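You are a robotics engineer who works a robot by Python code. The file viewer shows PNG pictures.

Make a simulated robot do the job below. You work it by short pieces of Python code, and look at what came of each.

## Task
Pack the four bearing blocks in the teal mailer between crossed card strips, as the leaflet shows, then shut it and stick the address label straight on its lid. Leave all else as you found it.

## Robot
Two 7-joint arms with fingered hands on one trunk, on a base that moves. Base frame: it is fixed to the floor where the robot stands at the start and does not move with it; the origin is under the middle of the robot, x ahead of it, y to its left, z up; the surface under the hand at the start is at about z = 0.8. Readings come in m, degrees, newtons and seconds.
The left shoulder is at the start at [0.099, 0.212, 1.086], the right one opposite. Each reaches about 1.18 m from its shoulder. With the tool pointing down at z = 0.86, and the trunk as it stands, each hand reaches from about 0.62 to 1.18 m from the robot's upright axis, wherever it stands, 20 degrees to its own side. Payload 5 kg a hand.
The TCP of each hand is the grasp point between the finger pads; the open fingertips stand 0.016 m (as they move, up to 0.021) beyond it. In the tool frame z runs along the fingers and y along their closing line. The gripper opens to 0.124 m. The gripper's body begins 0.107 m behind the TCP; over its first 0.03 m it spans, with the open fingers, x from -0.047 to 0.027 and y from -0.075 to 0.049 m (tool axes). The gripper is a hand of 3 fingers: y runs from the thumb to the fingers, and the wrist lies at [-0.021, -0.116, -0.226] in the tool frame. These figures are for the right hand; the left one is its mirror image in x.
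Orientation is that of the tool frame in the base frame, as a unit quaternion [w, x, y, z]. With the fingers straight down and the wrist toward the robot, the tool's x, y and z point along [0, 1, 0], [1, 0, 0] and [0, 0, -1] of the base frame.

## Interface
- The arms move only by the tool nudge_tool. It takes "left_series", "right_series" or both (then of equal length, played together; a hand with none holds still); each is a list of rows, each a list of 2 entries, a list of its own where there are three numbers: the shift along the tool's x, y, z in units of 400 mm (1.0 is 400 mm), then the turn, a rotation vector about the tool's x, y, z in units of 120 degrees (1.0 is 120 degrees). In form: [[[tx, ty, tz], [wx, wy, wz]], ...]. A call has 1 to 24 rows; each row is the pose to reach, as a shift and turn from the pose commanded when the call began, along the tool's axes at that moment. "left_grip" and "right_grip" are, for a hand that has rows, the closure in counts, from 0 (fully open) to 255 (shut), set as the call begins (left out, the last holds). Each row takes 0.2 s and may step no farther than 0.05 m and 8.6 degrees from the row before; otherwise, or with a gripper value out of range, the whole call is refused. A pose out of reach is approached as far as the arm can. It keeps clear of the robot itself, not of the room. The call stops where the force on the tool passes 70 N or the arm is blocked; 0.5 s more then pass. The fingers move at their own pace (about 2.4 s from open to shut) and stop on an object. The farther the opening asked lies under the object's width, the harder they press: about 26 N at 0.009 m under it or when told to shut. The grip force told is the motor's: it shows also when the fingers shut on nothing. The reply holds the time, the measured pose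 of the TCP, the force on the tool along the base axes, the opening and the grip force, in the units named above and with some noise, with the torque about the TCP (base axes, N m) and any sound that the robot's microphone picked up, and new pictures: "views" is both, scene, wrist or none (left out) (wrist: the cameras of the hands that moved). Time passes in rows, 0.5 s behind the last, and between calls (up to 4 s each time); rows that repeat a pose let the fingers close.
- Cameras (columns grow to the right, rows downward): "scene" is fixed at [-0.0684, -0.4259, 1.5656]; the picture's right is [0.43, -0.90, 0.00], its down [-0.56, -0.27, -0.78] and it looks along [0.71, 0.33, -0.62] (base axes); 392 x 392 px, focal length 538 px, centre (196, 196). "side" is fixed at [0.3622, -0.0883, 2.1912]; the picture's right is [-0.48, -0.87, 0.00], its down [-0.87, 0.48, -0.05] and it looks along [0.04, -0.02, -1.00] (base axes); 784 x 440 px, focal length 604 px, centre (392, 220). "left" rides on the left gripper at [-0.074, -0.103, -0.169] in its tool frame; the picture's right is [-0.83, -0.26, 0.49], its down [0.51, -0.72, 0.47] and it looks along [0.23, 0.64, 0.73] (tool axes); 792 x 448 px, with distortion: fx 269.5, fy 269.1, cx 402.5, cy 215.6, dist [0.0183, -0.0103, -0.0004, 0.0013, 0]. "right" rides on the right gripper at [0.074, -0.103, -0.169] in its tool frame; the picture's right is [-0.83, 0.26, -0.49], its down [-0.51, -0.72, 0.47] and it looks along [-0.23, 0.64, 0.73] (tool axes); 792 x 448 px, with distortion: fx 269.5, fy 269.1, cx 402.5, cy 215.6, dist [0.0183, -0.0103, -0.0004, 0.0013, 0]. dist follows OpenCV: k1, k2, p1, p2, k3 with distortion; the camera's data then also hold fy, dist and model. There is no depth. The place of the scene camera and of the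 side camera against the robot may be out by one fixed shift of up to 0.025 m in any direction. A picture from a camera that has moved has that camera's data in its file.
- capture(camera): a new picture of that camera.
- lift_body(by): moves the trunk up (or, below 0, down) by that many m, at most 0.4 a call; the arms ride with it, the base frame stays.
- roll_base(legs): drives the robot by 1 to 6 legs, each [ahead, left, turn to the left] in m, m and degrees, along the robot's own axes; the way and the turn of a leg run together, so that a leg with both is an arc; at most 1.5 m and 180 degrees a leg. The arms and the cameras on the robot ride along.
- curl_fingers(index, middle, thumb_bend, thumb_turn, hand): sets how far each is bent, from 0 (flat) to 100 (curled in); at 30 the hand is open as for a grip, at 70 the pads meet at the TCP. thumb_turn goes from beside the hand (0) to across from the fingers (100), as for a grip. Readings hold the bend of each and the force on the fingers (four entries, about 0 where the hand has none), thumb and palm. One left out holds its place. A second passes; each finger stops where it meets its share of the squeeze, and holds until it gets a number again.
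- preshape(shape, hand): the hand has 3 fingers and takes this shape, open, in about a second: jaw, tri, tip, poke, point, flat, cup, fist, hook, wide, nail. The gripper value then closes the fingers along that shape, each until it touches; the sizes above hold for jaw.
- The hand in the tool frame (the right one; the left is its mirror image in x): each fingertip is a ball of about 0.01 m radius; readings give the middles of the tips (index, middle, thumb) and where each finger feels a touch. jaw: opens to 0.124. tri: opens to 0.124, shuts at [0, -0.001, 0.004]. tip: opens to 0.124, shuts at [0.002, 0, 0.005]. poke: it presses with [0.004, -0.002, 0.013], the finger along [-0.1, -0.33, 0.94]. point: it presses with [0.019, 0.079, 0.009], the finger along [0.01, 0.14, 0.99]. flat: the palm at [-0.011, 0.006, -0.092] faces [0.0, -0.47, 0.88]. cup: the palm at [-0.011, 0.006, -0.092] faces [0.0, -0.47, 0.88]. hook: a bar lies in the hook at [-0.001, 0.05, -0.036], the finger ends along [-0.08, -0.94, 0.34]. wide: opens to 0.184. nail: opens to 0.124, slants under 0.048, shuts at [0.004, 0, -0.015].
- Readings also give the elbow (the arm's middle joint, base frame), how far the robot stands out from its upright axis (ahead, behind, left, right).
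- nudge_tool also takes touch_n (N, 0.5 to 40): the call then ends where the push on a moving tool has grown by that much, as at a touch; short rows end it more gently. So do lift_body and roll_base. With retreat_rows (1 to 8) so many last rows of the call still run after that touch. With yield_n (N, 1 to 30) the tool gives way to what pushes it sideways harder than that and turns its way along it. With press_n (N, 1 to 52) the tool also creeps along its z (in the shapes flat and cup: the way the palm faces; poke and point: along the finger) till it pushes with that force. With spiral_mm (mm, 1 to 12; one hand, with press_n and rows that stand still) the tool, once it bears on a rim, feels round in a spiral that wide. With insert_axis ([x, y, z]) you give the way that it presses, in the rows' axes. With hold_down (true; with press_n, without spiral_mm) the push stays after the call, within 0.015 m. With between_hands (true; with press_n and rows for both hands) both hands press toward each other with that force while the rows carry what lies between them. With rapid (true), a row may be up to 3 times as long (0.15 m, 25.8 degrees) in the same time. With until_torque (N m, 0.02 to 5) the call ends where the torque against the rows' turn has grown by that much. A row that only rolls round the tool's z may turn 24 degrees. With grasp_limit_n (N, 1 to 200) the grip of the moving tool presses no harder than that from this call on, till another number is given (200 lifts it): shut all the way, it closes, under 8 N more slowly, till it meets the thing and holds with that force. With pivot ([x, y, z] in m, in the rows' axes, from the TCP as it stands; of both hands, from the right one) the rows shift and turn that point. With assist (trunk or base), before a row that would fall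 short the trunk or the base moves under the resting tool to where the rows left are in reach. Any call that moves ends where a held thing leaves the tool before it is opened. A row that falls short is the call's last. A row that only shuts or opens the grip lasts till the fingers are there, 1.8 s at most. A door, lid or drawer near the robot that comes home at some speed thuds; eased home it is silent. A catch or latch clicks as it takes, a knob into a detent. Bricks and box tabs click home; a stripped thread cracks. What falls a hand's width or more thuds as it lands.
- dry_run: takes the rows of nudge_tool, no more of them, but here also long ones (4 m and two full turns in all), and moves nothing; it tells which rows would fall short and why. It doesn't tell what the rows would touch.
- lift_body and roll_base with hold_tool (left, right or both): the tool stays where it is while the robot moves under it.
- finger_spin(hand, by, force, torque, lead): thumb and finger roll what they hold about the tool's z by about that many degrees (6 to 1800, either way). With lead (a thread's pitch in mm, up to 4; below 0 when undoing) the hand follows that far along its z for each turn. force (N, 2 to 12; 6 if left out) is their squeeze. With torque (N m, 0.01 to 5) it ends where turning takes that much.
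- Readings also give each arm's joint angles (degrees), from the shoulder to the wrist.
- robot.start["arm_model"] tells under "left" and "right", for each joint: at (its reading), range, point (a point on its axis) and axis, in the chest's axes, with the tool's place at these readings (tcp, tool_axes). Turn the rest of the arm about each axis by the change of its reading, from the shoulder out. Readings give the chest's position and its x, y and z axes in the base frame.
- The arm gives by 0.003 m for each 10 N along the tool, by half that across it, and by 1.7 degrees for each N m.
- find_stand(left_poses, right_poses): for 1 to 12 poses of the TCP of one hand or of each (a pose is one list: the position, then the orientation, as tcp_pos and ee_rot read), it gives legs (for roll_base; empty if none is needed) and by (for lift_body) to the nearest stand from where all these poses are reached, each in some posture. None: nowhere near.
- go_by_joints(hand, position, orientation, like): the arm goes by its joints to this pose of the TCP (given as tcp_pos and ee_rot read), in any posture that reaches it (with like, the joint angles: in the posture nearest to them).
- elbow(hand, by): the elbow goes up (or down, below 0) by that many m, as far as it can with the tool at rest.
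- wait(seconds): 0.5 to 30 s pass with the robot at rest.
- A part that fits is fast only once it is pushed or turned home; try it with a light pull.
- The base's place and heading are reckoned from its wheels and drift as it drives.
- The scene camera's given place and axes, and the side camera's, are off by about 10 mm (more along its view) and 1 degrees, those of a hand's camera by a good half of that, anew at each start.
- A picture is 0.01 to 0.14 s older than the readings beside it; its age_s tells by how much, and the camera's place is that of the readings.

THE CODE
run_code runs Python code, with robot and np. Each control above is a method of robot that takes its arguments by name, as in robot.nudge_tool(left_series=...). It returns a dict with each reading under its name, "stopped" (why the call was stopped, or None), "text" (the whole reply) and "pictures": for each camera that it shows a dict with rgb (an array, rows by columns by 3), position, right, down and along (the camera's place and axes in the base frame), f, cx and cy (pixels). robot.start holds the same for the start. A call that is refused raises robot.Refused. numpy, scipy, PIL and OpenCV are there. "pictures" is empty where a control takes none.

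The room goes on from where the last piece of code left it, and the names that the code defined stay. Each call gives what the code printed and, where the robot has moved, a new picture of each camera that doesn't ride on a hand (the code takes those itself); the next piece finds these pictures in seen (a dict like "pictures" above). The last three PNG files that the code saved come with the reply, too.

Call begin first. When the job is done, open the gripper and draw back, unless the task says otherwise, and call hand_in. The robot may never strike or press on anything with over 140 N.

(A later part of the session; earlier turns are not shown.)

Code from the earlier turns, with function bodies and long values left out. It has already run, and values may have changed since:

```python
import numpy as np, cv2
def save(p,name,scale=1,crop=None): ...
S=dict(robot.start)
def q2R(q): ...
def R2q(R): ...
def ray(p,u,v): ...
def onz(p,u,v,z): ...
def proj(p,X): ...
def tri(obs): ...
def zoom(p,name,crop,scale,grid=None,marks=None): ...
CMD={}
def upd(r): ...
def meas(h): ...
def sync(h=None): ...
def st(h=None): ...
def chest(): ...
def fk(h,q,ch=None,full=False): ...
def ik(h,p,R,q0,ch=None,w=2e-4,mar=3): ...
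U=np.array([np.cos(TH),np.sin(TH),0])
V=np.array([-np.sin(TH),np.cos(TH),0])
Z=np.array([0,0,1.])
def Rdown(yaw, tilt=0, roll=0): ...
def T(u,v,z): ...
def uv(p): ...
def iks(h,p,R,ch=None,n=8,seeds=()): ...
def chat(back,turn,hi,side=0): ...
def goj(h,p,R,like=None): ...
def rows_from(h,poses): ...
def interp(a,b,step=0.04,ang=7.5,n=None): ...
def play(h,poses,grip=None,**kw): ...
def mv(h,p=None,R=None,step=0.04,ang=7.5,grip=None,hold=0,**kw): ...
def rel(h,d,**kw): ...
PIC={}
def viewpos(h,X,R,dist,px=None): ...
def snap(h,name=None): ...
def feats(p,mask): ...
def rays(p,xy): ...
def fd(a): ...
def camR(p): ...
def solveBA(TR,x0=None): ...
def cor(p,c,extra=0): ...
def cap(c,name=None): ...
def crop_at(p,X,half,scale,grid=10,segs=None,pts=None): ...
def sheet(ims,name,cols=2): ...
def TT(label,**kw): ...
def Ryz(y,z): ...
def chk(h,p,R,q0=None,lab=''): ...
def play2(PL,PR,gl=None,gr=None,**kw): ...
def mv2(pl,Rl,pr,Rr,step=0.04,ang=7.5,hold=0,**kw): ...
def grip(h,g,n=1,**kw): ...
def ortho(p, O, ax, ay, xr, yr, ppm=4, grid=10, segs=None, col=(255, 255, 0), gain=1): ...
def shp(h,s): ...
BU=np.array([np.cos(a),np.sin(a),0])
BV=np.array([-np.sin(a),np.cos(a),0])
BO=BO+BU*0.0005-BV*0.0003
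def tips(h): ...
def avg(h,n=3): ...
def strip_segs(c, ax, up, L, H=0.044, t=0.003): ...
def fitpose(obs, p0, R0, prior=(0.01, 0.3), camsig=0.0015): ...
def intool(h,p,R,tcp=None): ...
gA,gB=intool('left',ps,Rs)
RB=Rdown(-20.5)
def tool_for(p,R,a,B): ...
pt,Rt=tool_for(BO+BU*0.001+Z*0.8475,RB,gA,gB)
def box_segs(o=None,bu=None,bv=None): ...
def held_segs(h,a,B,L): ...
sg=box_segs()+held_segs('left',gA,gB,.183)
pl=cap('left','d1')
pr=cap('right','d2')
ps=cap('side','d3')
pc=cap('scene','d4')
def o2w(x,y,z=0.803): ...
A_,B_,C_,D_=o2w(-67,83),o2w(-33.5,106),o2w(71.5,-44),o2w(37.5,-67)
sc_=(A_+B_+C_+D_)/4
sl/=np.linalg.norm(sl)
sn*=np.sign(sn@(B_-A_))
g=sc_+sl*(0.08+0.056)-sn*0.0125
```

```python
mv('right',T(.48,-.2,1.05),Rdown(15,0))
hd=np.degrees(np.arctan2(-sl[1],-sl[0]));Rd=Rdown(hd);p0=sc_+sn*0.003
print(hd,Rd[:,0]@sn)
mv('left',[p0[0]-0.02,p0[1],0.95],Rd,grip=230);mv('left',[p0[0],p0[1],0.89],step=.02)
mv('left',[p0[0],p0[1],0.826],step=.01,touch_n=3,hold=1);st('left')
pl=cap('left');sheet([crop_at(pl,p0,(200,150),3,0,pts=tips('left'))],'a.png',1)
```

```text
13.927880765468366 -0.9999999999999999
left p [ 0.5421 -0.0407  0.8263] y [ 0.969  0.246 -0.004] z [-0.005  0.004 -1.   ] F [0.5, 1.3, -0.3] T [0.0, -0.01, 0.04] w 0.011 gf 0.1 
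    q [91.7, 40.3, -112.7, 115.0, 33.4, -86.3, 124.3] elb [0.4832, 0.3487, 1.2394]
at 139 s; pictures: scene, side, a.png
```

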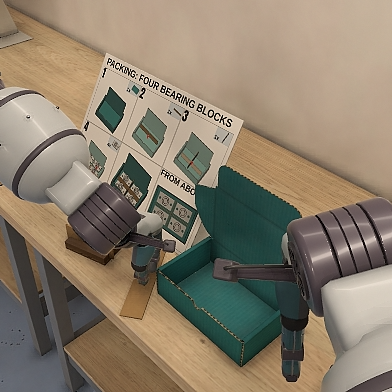

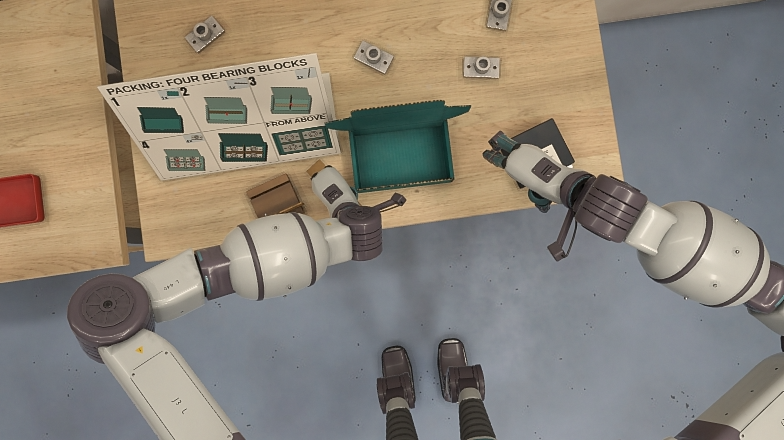

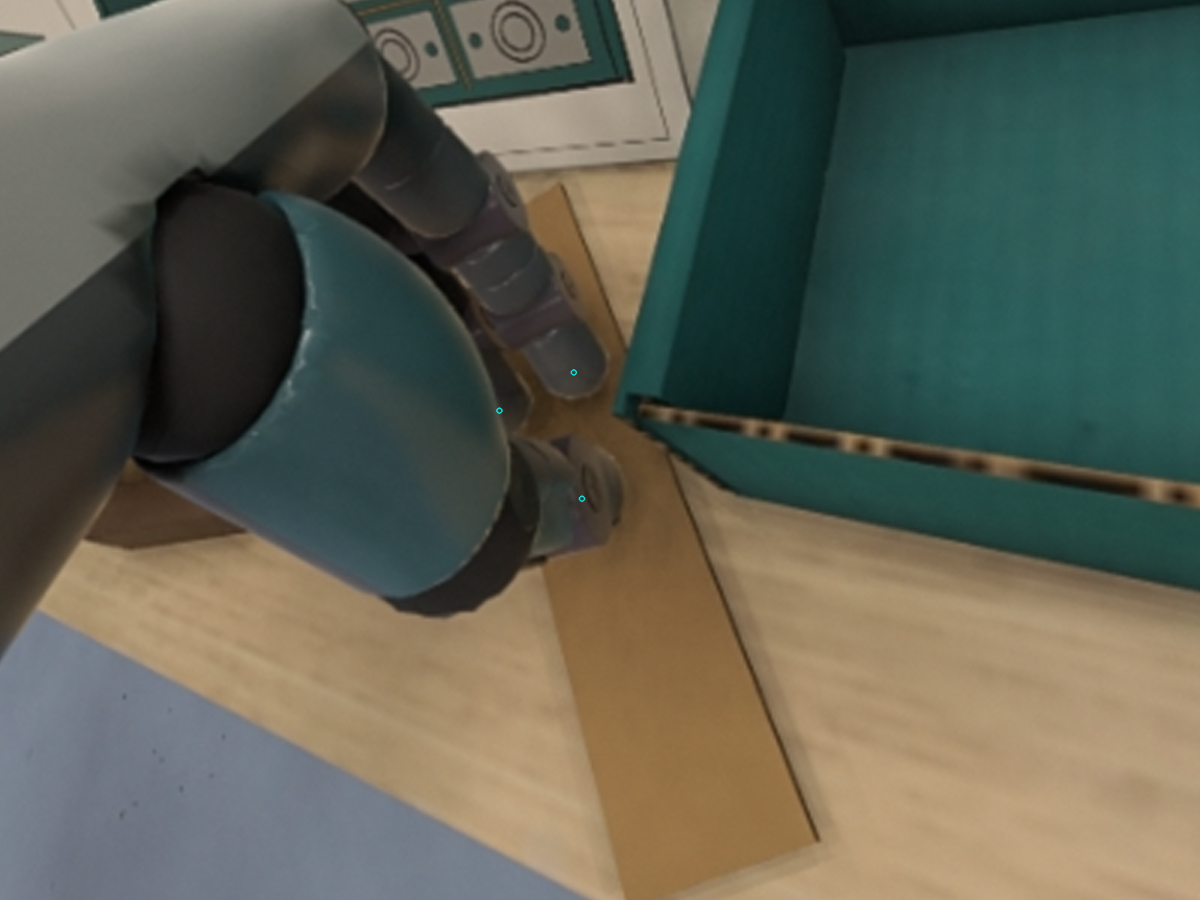

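```python
def tch(h):
    print(h,'p',uv(meas(h)[0]),'F',S[h+'_force'],'ff',S[h+'_finger forces'],'w',S[h+'_grip_width'],'touch',LAST.get(h+'_touch'),'mean',LAST.get(h+'_mean force'))
LAST={}
def upd(r):
    LAST.clear();LAST.update({k:v for k,v in r.items() if k!='pictures'});S.update(LAST);return r
r=mv('left',[p0[0],p0[1],0.812],step=.002,touch_n=2.5);tch('left');pstart=meas('left')[0]
r=play('left',[CMD['left']]*4,press_n=3);tch('left')
r=mv('left',CMD['left'][0]+sl*0.025,Rd,step=.005,press_n=3);tch('left')
pl=cap('left');sheet([ortho(pl,T(.5,.16,.803),-V,U,(-130,130),(-150,130),3.2)],'a.png',1)
```

```text
!! left stopped: stopped in row 6 (left hand): the force on the tool changed by as much as was asked; the commanded pose now lies on the row's line, as far along as the tool got err 0.0080 0.5
left p [0.5212 0.156  0.82  ] F [0.0, 0.6, 0.1] ff [0.0, 0.1, 0.1, 0.1, 0.2, 0.0] w 0.0118 touch None mean None
left p [0.5209 0.1553 0.8207] F [-1.5, 1.1, 3.0] ff [0.7, 0.0, 0.0, 0.0, 2.7, 0.0] w 0.012 touch [[-0.0141, 0.0158, 0.0161], None, [-0.0038, -0.0209, 0.017]] mean [-0.11, 0.63, 3.11]
left p [0.4995 0.1399 0.8191] F [0.4, 0.0, 2.2] ff [1.2, 0.1, 0.1, 0.0, 1.4, 0.0] w 0.0134 touch [[-0.0138, 0.0164, 0.0151], None, [-0.0044, -0.0221, 0.0159]] mean None
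at 143 s; pictures: scene, side, a.png
```

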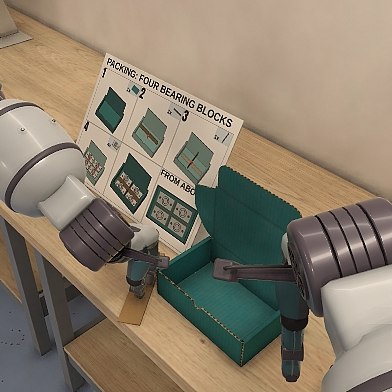

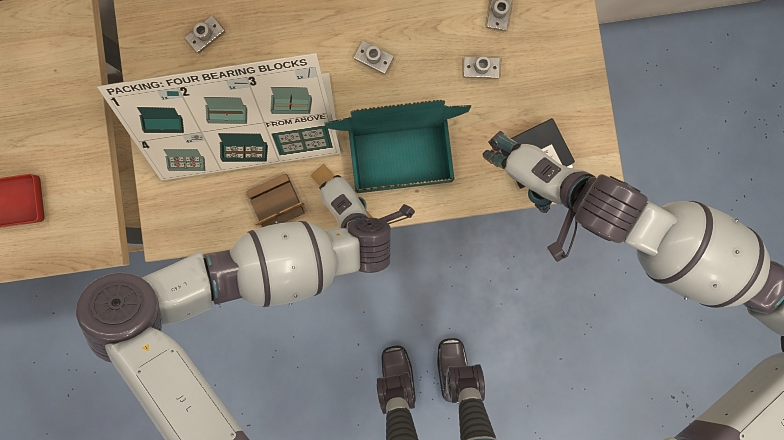

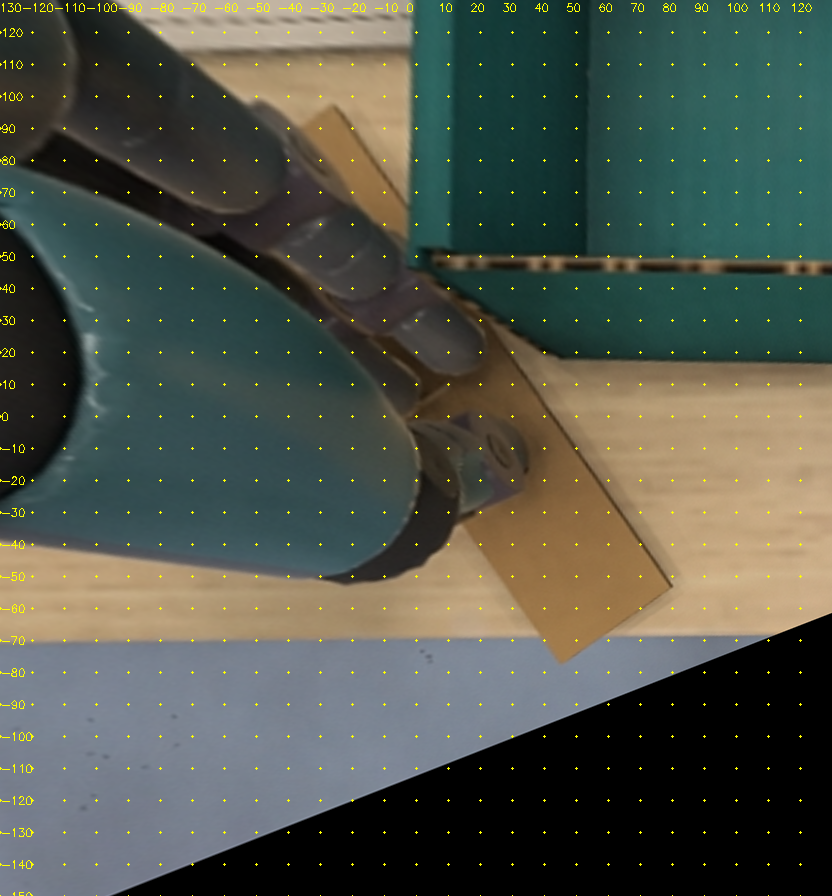

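```python
rel('left',Z*0.012,step=.006)
pp=p0-sl*0.038
mv('left',[pp[0],pp[1],0.832],Rd,step=.015);mv('left',[pp[0],pp[1],0.822],Rd,step=.005)
play('left',[CMD['left']]*5,press_n=3);tch('left')
ims=[]
for s in(0.0,0.035):
    pp=p0+sl*s;mv('left',[pp[0],pp[1],CMD['left'][0][2]],Rd,step=.005,press_n=3);tch('left')
    pl=cap('left');ims.append(ortho(pl,T(.5,.16,.803),-V,U,(-100,140),(-160,120),3.2))
sheet(ims,'a.png')
```

```text
left p [0.5532 0.1781 0.8194] F [0.0, -0.2, 3.1] ff [0.7, 0.0, 0.0, 0.1, 1.8, 0.0] w 0.0132 touch [[-0.0137, 0.0167, 0.0156], None, [-0.0034, -0.0204, 0.0158]] mean [0.07, -0.02, 2.29]
left p [0.5203 0.1557 0.819 ] F [1.5, -0.1, 3.9] ff [0.1, 0.0, 0.0, 0.0, 3.7, 0.1] w 0.0113 touch [None, None, [-0.0042, -0.0221, 0.0169]] mean None
left p [0.4941 0.135  0.8189] F [1.0, 0.3, 4.2] ff [0.4, 0.1, 0.1, 0.0, 2.9, 0.1] w 0.0126 touch [[-0.0141, 0.016, 0.017], None, [-0.0061, -0.0206, 0.017]] mean None
at 152 s; pictures: scene, side, a.png
```

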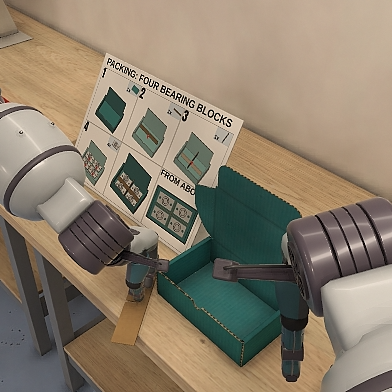

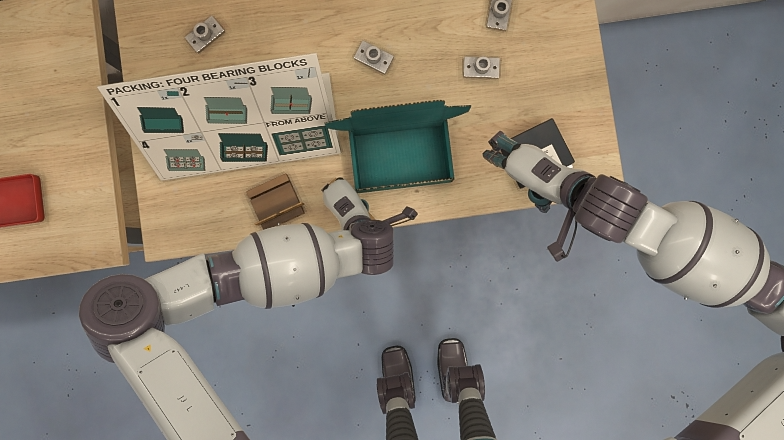

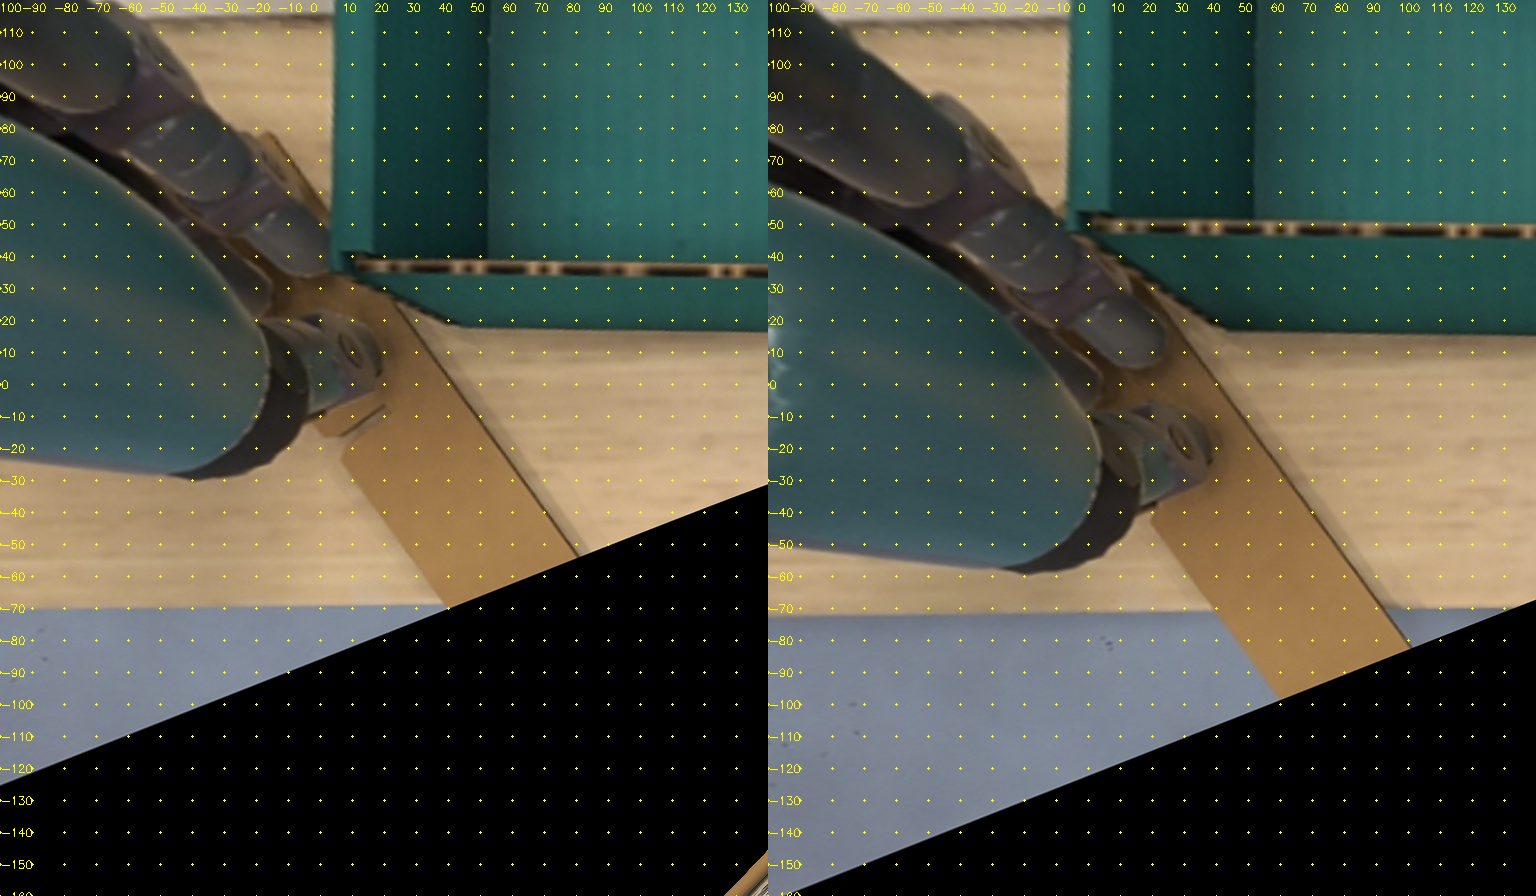

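```python
pp=p0+sl*0.066;mv('left',[pp[0],pp[1],CMD['left'][0][2]],Rd,step=.005,press_n=3);tch('left')
rel('left',Z*0.01,step=.004);rel('left',Z*0.07,step=.02)
mv('left',T(.40,.24,.93),Rdown(-35,10),hold=2,grip=170)
pl=cap('left','d1');pr=cap('right','d2');ps=cap('side','d3');pc=cap('scene','d4')
sheet([ortho(p,T(.5,.16,.803),-V,U,(-80,160),(-160,70),3.2) for p in(pl,pr,ps,pc)],'a.png');st()
```

```text
left p [0.467  0.1186 0.8185] F [1.3, 1.3, 2.2] ff [0.0, 0.0, 0.1, 0.0, 2.5, 0.1] w 0.0121 touch [None, None, [-0.0048, -0.0203, 0.0153]] mean None
left p [0.4587 0.0814 0.9308] y [ 0.808 -0.563  0.176] z [ 0.144 -0.1   -0.984] F [0.3, -0.3, -0.7] T [-0.03, -0.01, 0.04] w 0.0404 gf 0.1 
    q [100.6, 75.8, -122.9, 140.5, 7.4, -51.2, 84.4] elb [0.3278, 0.5914, 1.3109]
right p [ 0.3754 -0.3582  1.0493] y [0.967 0.257 0.005] z [ 0.006 -0.005 -1.   ] F [-1.1, -1.0, 0.2] T [0.01, 0.04, 0.0] w 0.1238 gf 0.0 
    q [60.8, 65.7, -49.4, 130.4, 62.0, -65.5, 23.6] elb [-0.1017, -0.6402, 1.2057]
at 159 s; pictures: scene, side, a.png
```

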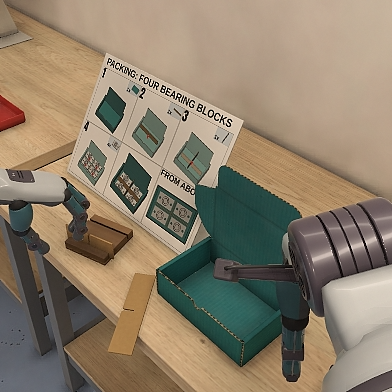

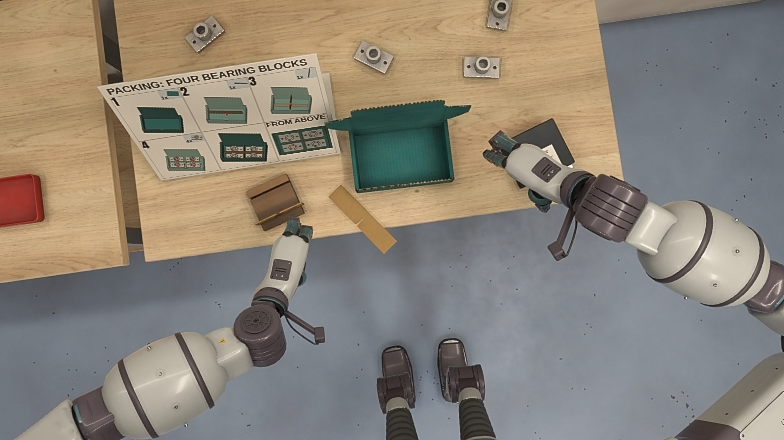

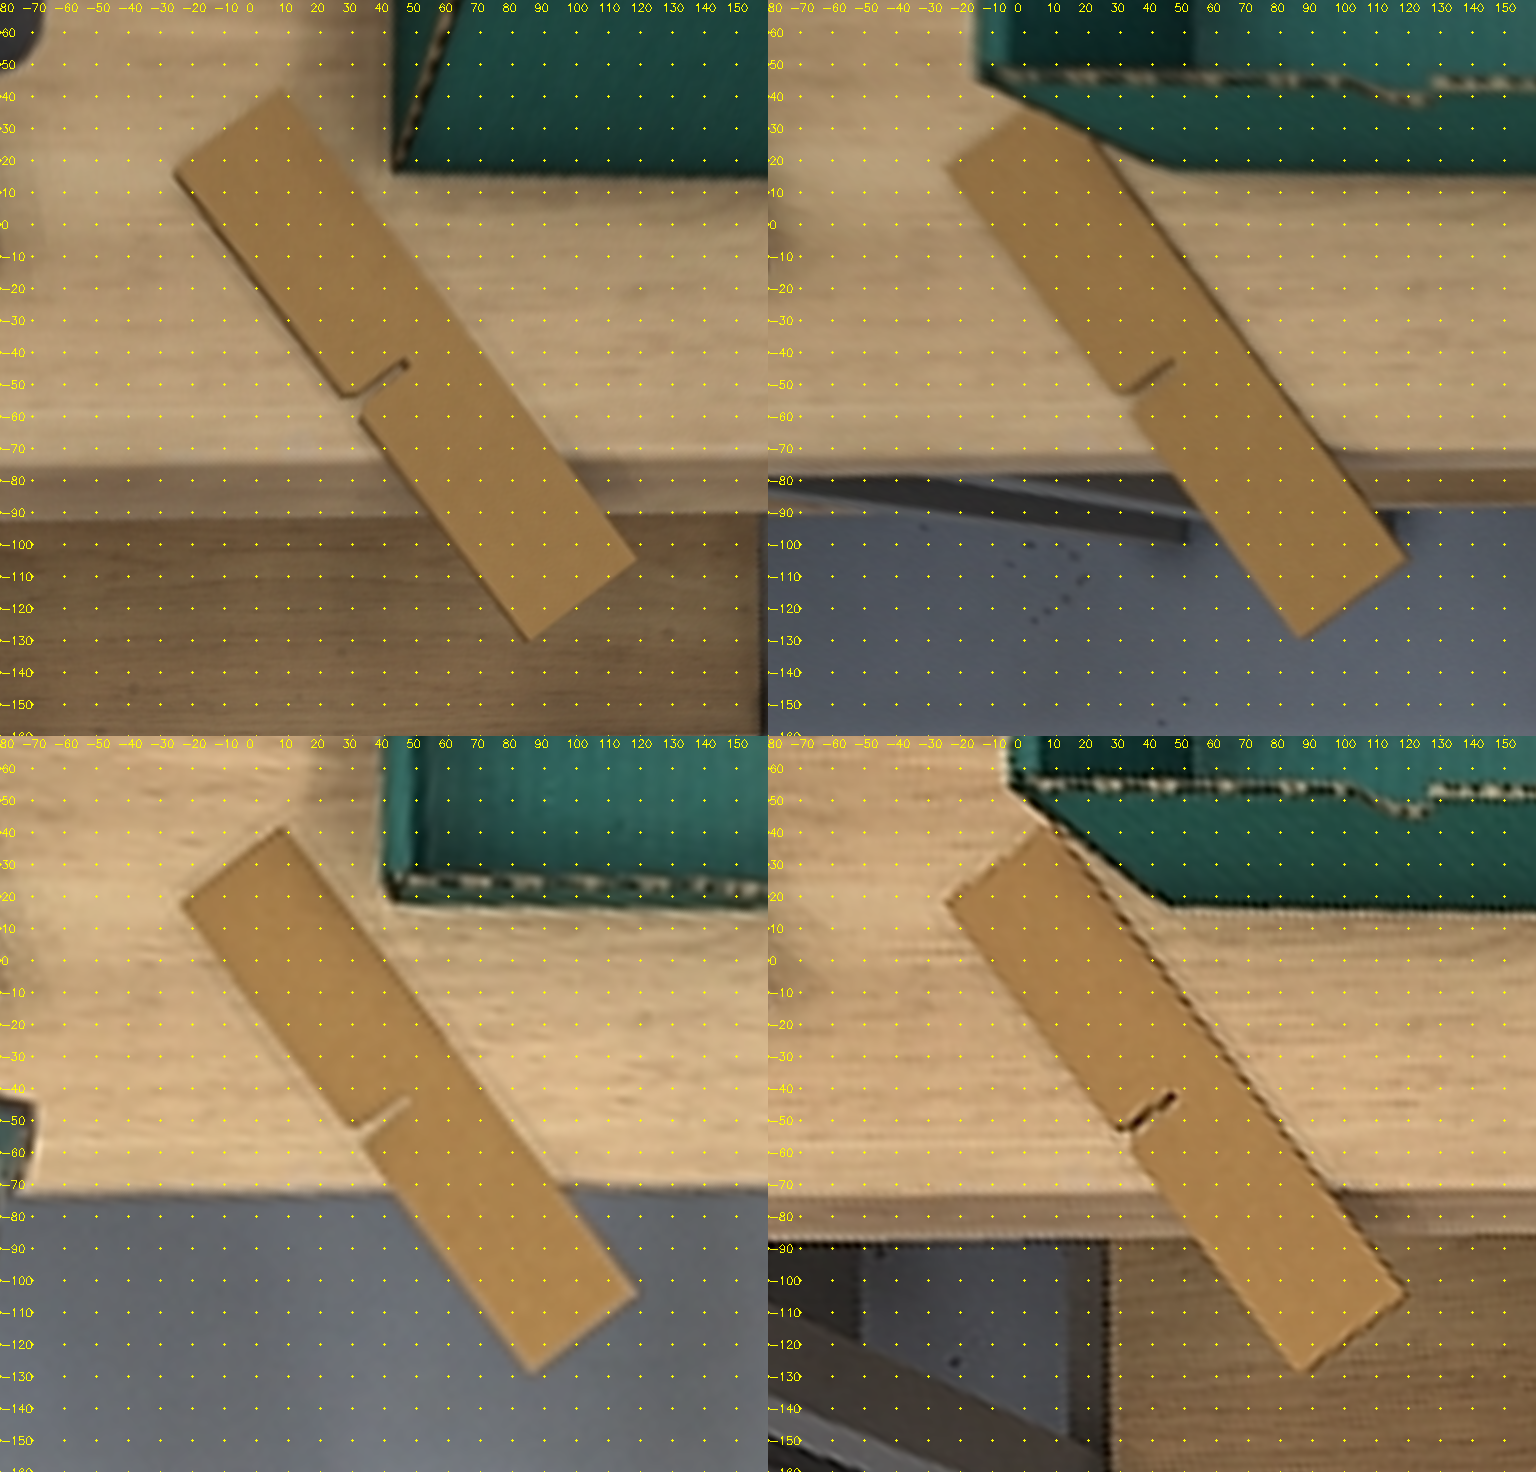

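```python
A_,B_,C_,D_=o2w(-24,18),o2w(8.5,42.5),o2w(119,-104),o2w(86,-129)
sl=(D_-A_+C_-B_);sl/=np.linalg.norm(sl);sn=np.cross(Z,sl);sn*=np.sign(sn@(B_-A_))
g=D_-sl*0.036+sn*0.009;g[2]=0.8018;Rg=Ryz(Z,sn)
mv('left',T(.36,.26,1.0),Rdown(-45,20))
pre=g-sn*0.09+Z*0.16
q=chk('left',pre,Rg,[29,43,-68,83,30,75,6]);chk('left',g,Rg,q)
def jpath(h,q):
    q0=np.array(S[h+'_joint angles'])
    for t in np.linspace(0,1,7):
        P_,R_,pts,_=fk(h,q0+(q-q0)*t,full=True);print('  tcp',uv(P_).round(2),'wr',uv(pts[5]).round(2),'el',uv(pts[3]).round(2))
jpath('left',q)
print(robot.dry_run(left_series=rows_from('left',[(pre,Rg),(g-sn*.09,Rg),(g,Rg)]))['text'])
```

```text
!! left stopped: None err 0.0463 7.5
   > left hand out of reach, approached as far as the arm can: row 2 (row 2: joint 4 at its end (1 is at the shoulder); short by 0.018 m and 3.0 degrees)
 left e 0.0000 [ 24.  64. -64. 110.  39.  70.  -0.] elbow uv [0.004 0.627 1.109] wrist [0.233 0.353 0.846]
 left e 0.0000 [ 29.  43. -69.  82.  32.  76.   4.] elbow uv [0.055 0.513 0.984] wrist [0.287 0.281 0.686]
  tcp [0.38 0.25 0.96] wr [0.23 0.32 1.15] el [0.03 0.68 1.32]
  tcp [0.37 0.19 0.93] wr [0.25 0.33 1.11] el [0.06 0.68 1.3 ]
  tcp [0.35 0.14 0.91] wr [0.27 0.33 1.06] el [0.07 0.67 1.27]
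  tcp [0.33 0.1  0.91] wr [0.28 0.33 1.01] el [0.07 0.66 1.23]
  tcp [0.33 0.09 0.93] wr [0.28 0.33 0.96] el [0.07 0.65 1.19]
  tcp [0.34 0.1  0.95] wr [0.26 0.34 0.9 ] el [0.04 0.64 1.14]
  tcp [0.35 0.16 0.96] wr [0.23 0.35 0.85] el [0.   0.63 1.11]
every row is in reach
left fingertips at the last pose, as now bent (base frame): [[0.402, -0.069, 0.831], [0.425, -0.062, 0.831], [0.409, -0.066, 0.77]]
at 160 s; pictures: scene, side
```

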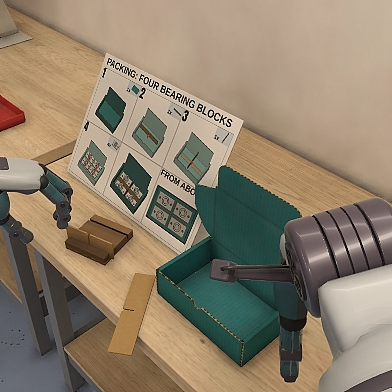

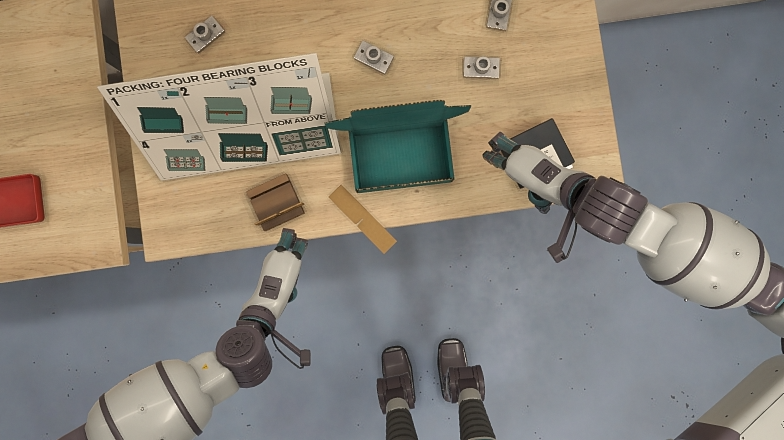

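```python
print(S['chest position'],S['trunk travel left (down, up)'])
r=goj('left',pre,Rg,q);st()
mv('left',g-sn*0.09,Rg,step=.03);mv('left',g-sn*0.05,Rg,step=.02,hold=2,touch_n=5);st('left');print((meas('left')[0]-CMD['left'][0])*1000)
pl=cap('left');pr=cap('right')
sg=[(A_,B_),(B_,C_),(C_,D_),(D_,A_)]
sheet([crop_at(pl,g,(160,128),2.5,0,segs=sg,pts=tips('left')),crop_at(pr,g,(100,80),4,0,segs=sg,pts=tips('left'))],'a.png')
```

```text
[-0.0596, 0.0223, 1.3486] [-0.526, 0.038]
Traceback (most recent call last):
  File "code39", line 3, in <module>
    r=goj('left',pre,Rg,q);st()
  File "code7", line 6, in goj
    r=upd(robot.go_by_joints(**kw)); sync(h); return r
          ~~~~~~~~~~~~~~~~~~^^^^^^
Refused: it found no way there; nothing moved
at 160 s; pictures: scene, side
```

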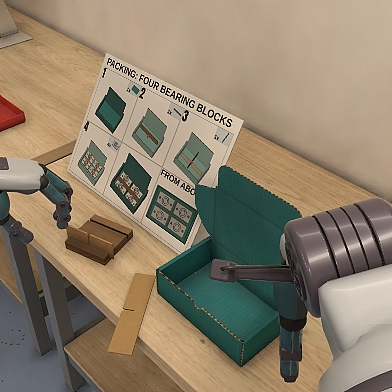

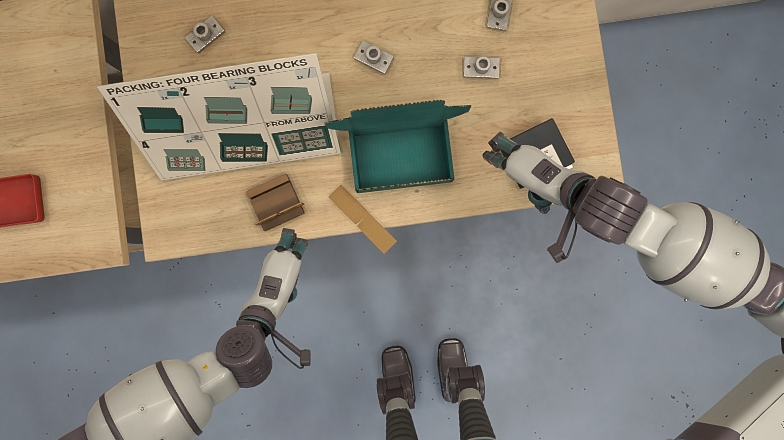

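```python
def jrows(h,q,pend,Rend,lift=0.0,step=.03,ang=6):
    q0=np.array(S[h+'_joint angles']);out=[];last=CMD[h]
    for t in np.linspace(0,1,13)[1:]:
        P_,R_=fk(h,q0+(q-q0)*t) if t<1 else (pend,Rend)
        P_=P_+Z*lift*np.sin(np.pi*t);out+=interp(last,(P_,R_),step,ang);last=(P_,R_)
    return out
play('left',jrows('left',q,pre,Rg,.02));st()
mv('left',g-sn*0.09,Rg,step=.03);mv('left',g-sn*0.05,Rg,step=.02,hold=2,touch_n=5);st('left');print((meas('left')[0]-CMD['left'][0])*1000)
pl=cap('left');pr=cap('right')
sg=[(A_,B_),(B_,C_),(C_,D_),(D_,A_)]
sheet([crop_at(pl,g,(160,128),2.5,0,segs=sg,pts=tips('left')),crop_at(pr,g,(100,80),4,0,segs=sg,pts=tips('left'))],'a.png')
```

```text
left p [0.3843 0.027  0.9608] y [0.007 0.002 1.   ] z [ 0.276 -0.961  0.   ] F [0.6, 0.2, -0.4] T [0.03, 0.01, -0.01] w 0.0405 gf 0.1 
    q [6.4, 57.4, -40.8, 110.1, 27.5, 63.6, 10.1] elb [0.1572, 0.5855, 1.0623]
right p [ 0.3761 -0.3598  1.0472] y [0.967 0.257 0.005] z [ 0.006 -0.005 -1.   ] F [1.2, 0.0, -0.9] T [0.03, 0.02, 0.03] w 0.1238 gf 0.1 
    q [61.0, 65.7, -49.2, 130.5, 62.1, -65.6, 23.7] elb [-0.1038, -0.6408, 1.2031]
left p [ 0.3949 -0.0148  0.8019] y [0.007 0.002 1.   ] z [ 0.276 -0.961  0.   ] F [-0.1, -0.3, -0.7] T [0.0, -0.02, -0.02] w 0.0405 gf 0.2 
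    q [14.1, 41.5, -48.0, 84.3, 18.0, 74.0, 14.4] elb [0.1512, 0.4862, 0.9638]
[-1.3535 -0.2312  0.1   ]
at 169 s; pictures: scene, side, a.png
```

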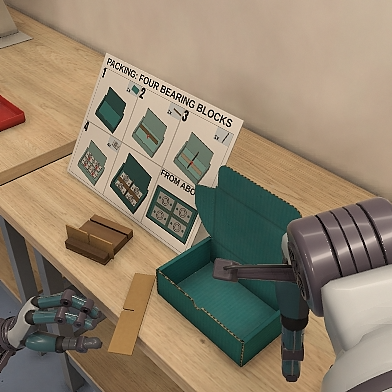

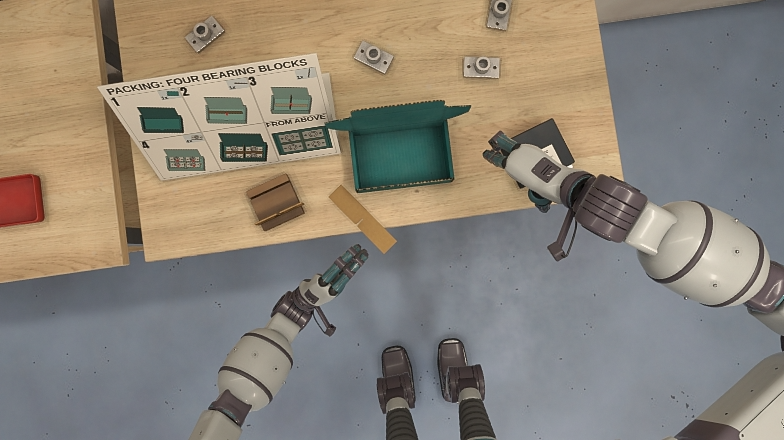

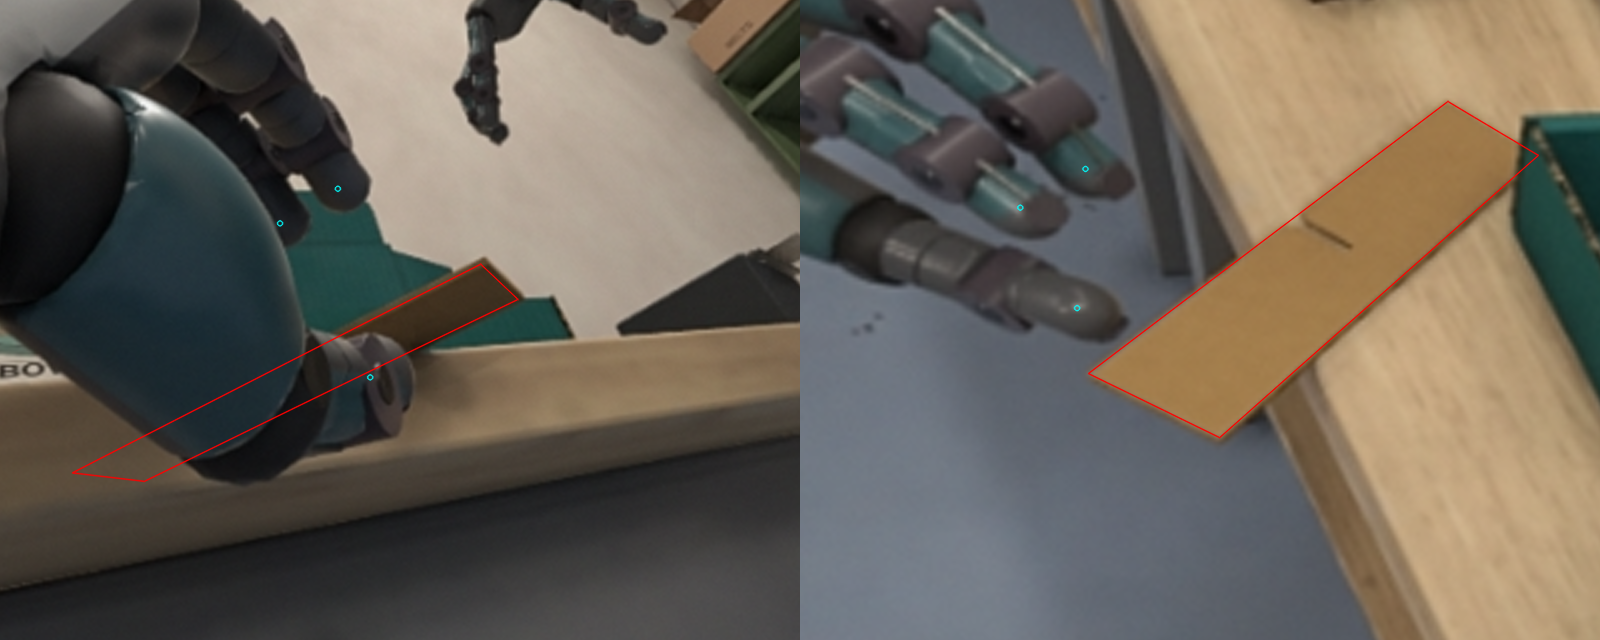

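```python
g2=g+Z*0.001+np.array([0.001,0,0])
mv('left',g2,Rg,step=.008,hold=1,touch_n=3);tch('left')
grip('left',222,3);tch('left')
pl=cap('left');pr=cap('right')
a=[crop_at(pl,g,(100,80),4,0,segs=sg,pts=tips('left')),crop_at(pr,g,(100,80),4,0,segs=sg,pts=tips('left'))]
grip('left',255,8,grasp_limit_n=15);tch('left')
pl=cap('left');pr=cap('right')
sheet(a+[crop_at(pl,g,(100,80),4,0,segs=sg,pts=tips('left')),crop_at(pr,g,(100,80),4,0,segs=sg,pts=tips('left'))],'a.png')
```

```text
left p [0.4038 0.0884 0.8024] F [0.1, 0.1, 0.2] ff [0.0, 0.1, 0.1, 0.1, 0.0, 0.0] w 0.0405 touch None mean None
left grip 222 w 0.0159 gf 0.2 tips [[-0.008, 0.0182, 0.0053], [0.016, 0.0179, 0.005], [-0.0001, -0.0192, 0.0041]] ff [0.0, 0.0, 0.0, 0.0, 0.0, 0.0]
left p [0.4038 0.0886 0.8024] F [-0.3, 0.6, 0.1] ff [0.0, 0.0, 0.0, 0.0, 0.0, 0.0] w 0.0159 touch None mean [0.1, -0.1, 0.19]
left grip 255 w 0.0 gf 15.9 tips [[-0.008, 0.0067, 0.0051], [0.0151, 0.0077, 0.0054], [0.0002, -0.0111, 0.0028]] ff [8.8, 6.5, 0.1, 0.0, 13.5, 0.0]
left p [0.4038 0.0887 0.8028] F [0.5, -0.1, 2.7] ff [8.8, 6.5, 0.1, 0.0, 13.5, 0.0] w 0.0 touch [[-0.0078, 0.0006, 0.0049], [0.0149, -0.0003, 0.0051], [0.0001, -0.0025, 0.0034]] mean [0.19, 0.08, 0.8]
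at 175 s; pictures: scene, side, a.png
```

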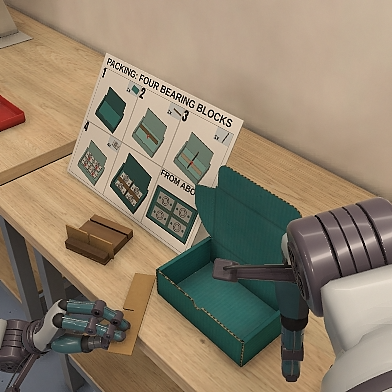

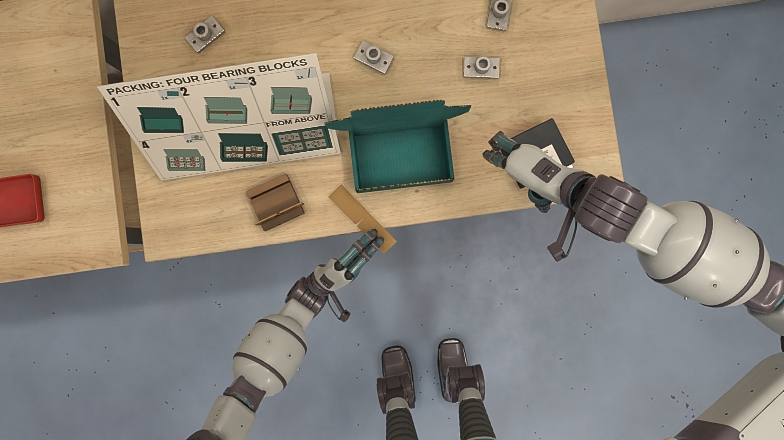

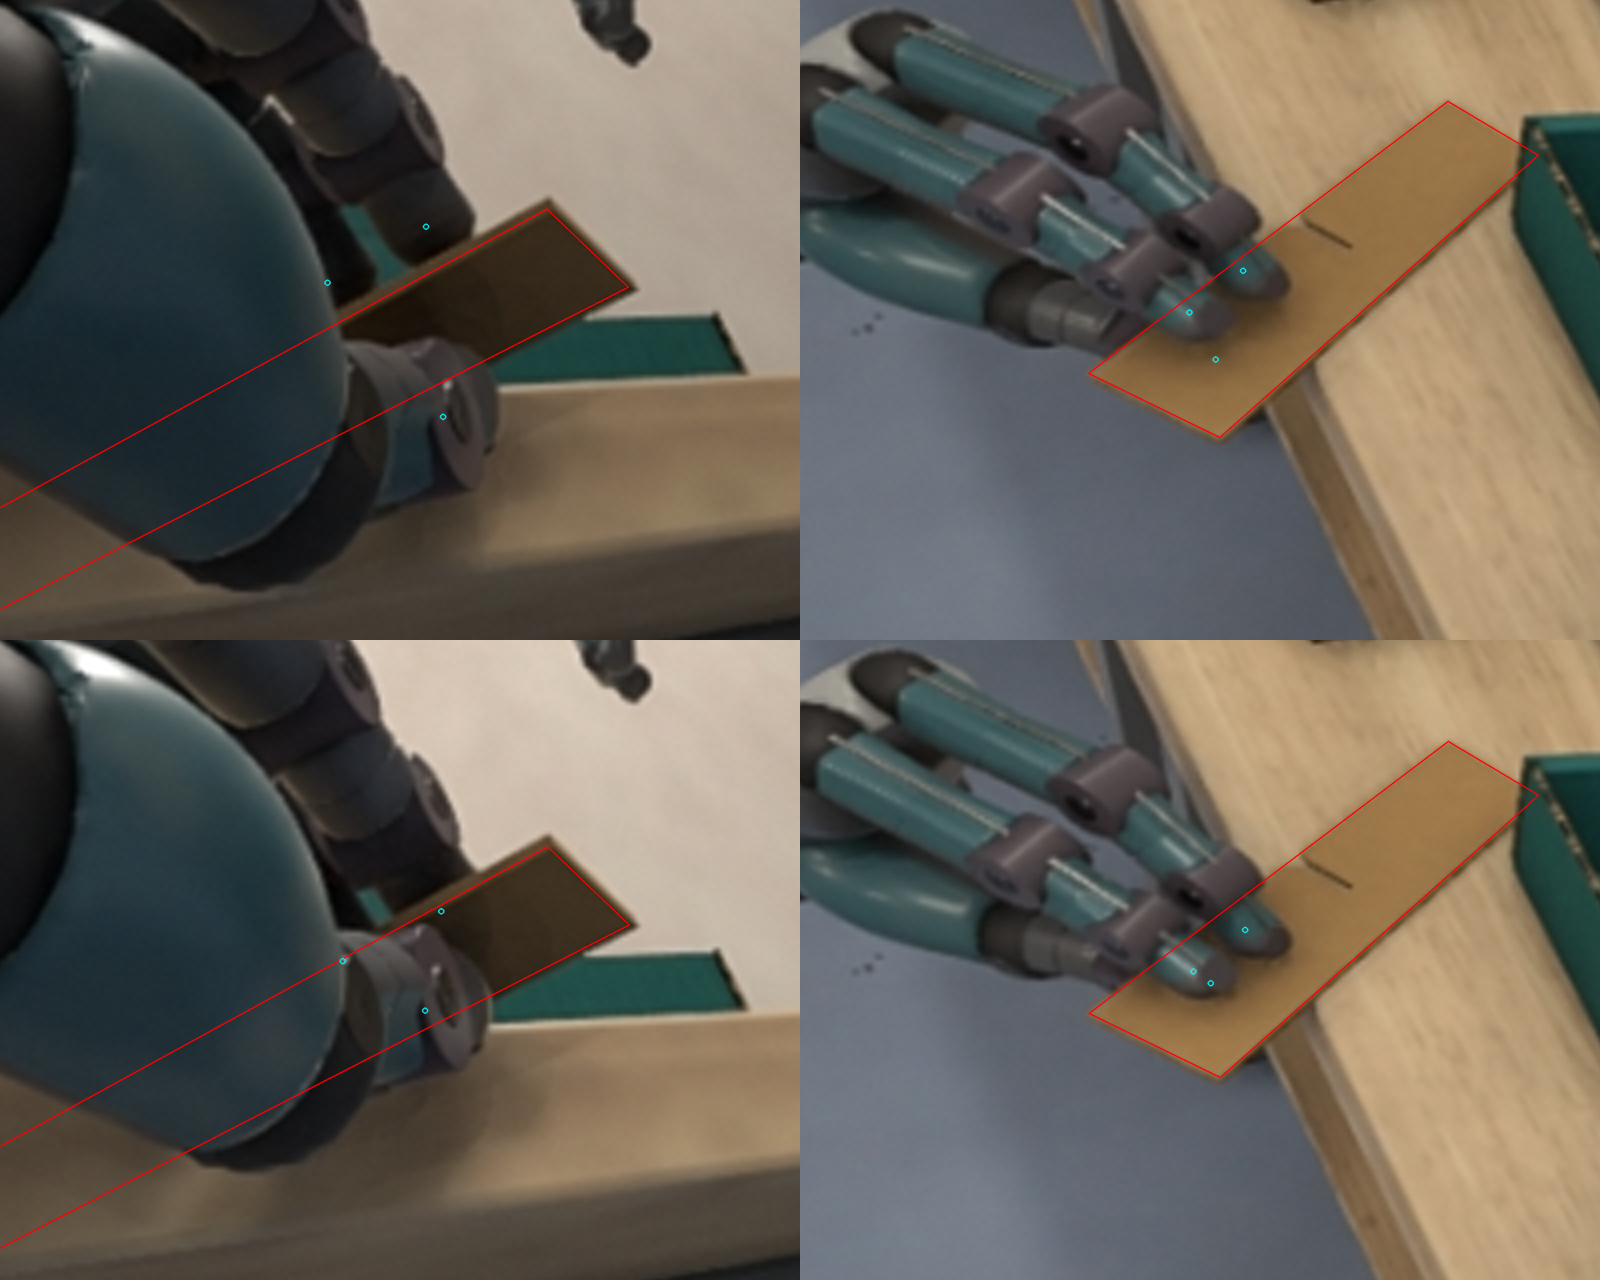

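```python
def view_in_hand(h,crop=(300,130,620,370),s=2.4):
    p=cap(h);im=np.asarray(p['rgb'])[crop[1]:crop[3],crop[0]:crop[2]].astype(np.uint8);return cv2.resize(im,None,fx=s,fy=s,interpolation=cv2.INTER_CUBIC)
ims=[]
rel('left',Z*0.012,step=.004,hold=1);tch('left');ims.append(view_in_hand('left'))
upd(robot.wait(seconds=15));tch('left');ims.append(view_in_hand('left'))
mv('right',T(.54,-.30,1.03),Rdown(15,0));tch('left')
rel('left',Z*0.04,step=.01,hold=1);tch('left');ims.append(view_in_hand('left'))
rel('left',Z*0.07,step=.01,hold=1);tch('left');ims.append(view_in_hand('left'))
sheet(ims,'a.png')
```

```text
left p [0.4035 0.0885 0.8134] F [-0.2, -0.5, 0.3] ff [9.0, 5.4, 0.0, 0.0, 14.5, 0.0] w 0.0 touch [[-0.0078, -0.0001, 0.004], [0.0152, -0.0012, 0.0047], [-0.0009, -0.003, 0.0043]] mean None
left p [0.4035 0.0885 0.8134] F [0.0, 0.9, 0.2] ff [9.3, 6.2, 0.1, 0.0, 15.5, 0.0] w 0.0 touch [[-0.0093, 0.0006, 0.005], [0.0161, -0.0006, 0.0051], [-0.0005, -0.0014, 0.0041]] mean [0.03, -0.05, -0.01]
left p [0.4035 0.0885 0.8133] F [0.0, -0.4, -0.1] ff [9.3, 6.2, 0.0, 0.0, 15.5, 0.1] w 0.0 touch [[-0.0093, 0.0014, 0.0053], [0.0148, 0.0005, 0.0046], [0.0002, -0.0017, 0.0043]] mean None
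left p [0.403  0.088  0.8529] F [0.8, 0.8, -0.7] ff [9.3, 6.1, 0.0, 0.1, 15.4, 0.0] w 0.0 touch [[-0.0088, 0.0003, 0.0051], [0.0148, -0.0002, 0.0054], [0.0002, -0.0013, 0.0041]] mean None
left p [0.4038 0.0886 0.924 ] F [-0.8, -0.3, 0.7] ff [9.3, 6.0, 0.0, 0.0, 15.4, 0.0] w 0.0 touch [[-0.0092, 0.0009, 0.0047], [0.0146, 0.0004, 0.0046], [-0.0002, -0.0018, 0.0039]] mean None
at 197 s; pictures: scene, side, a.png
```

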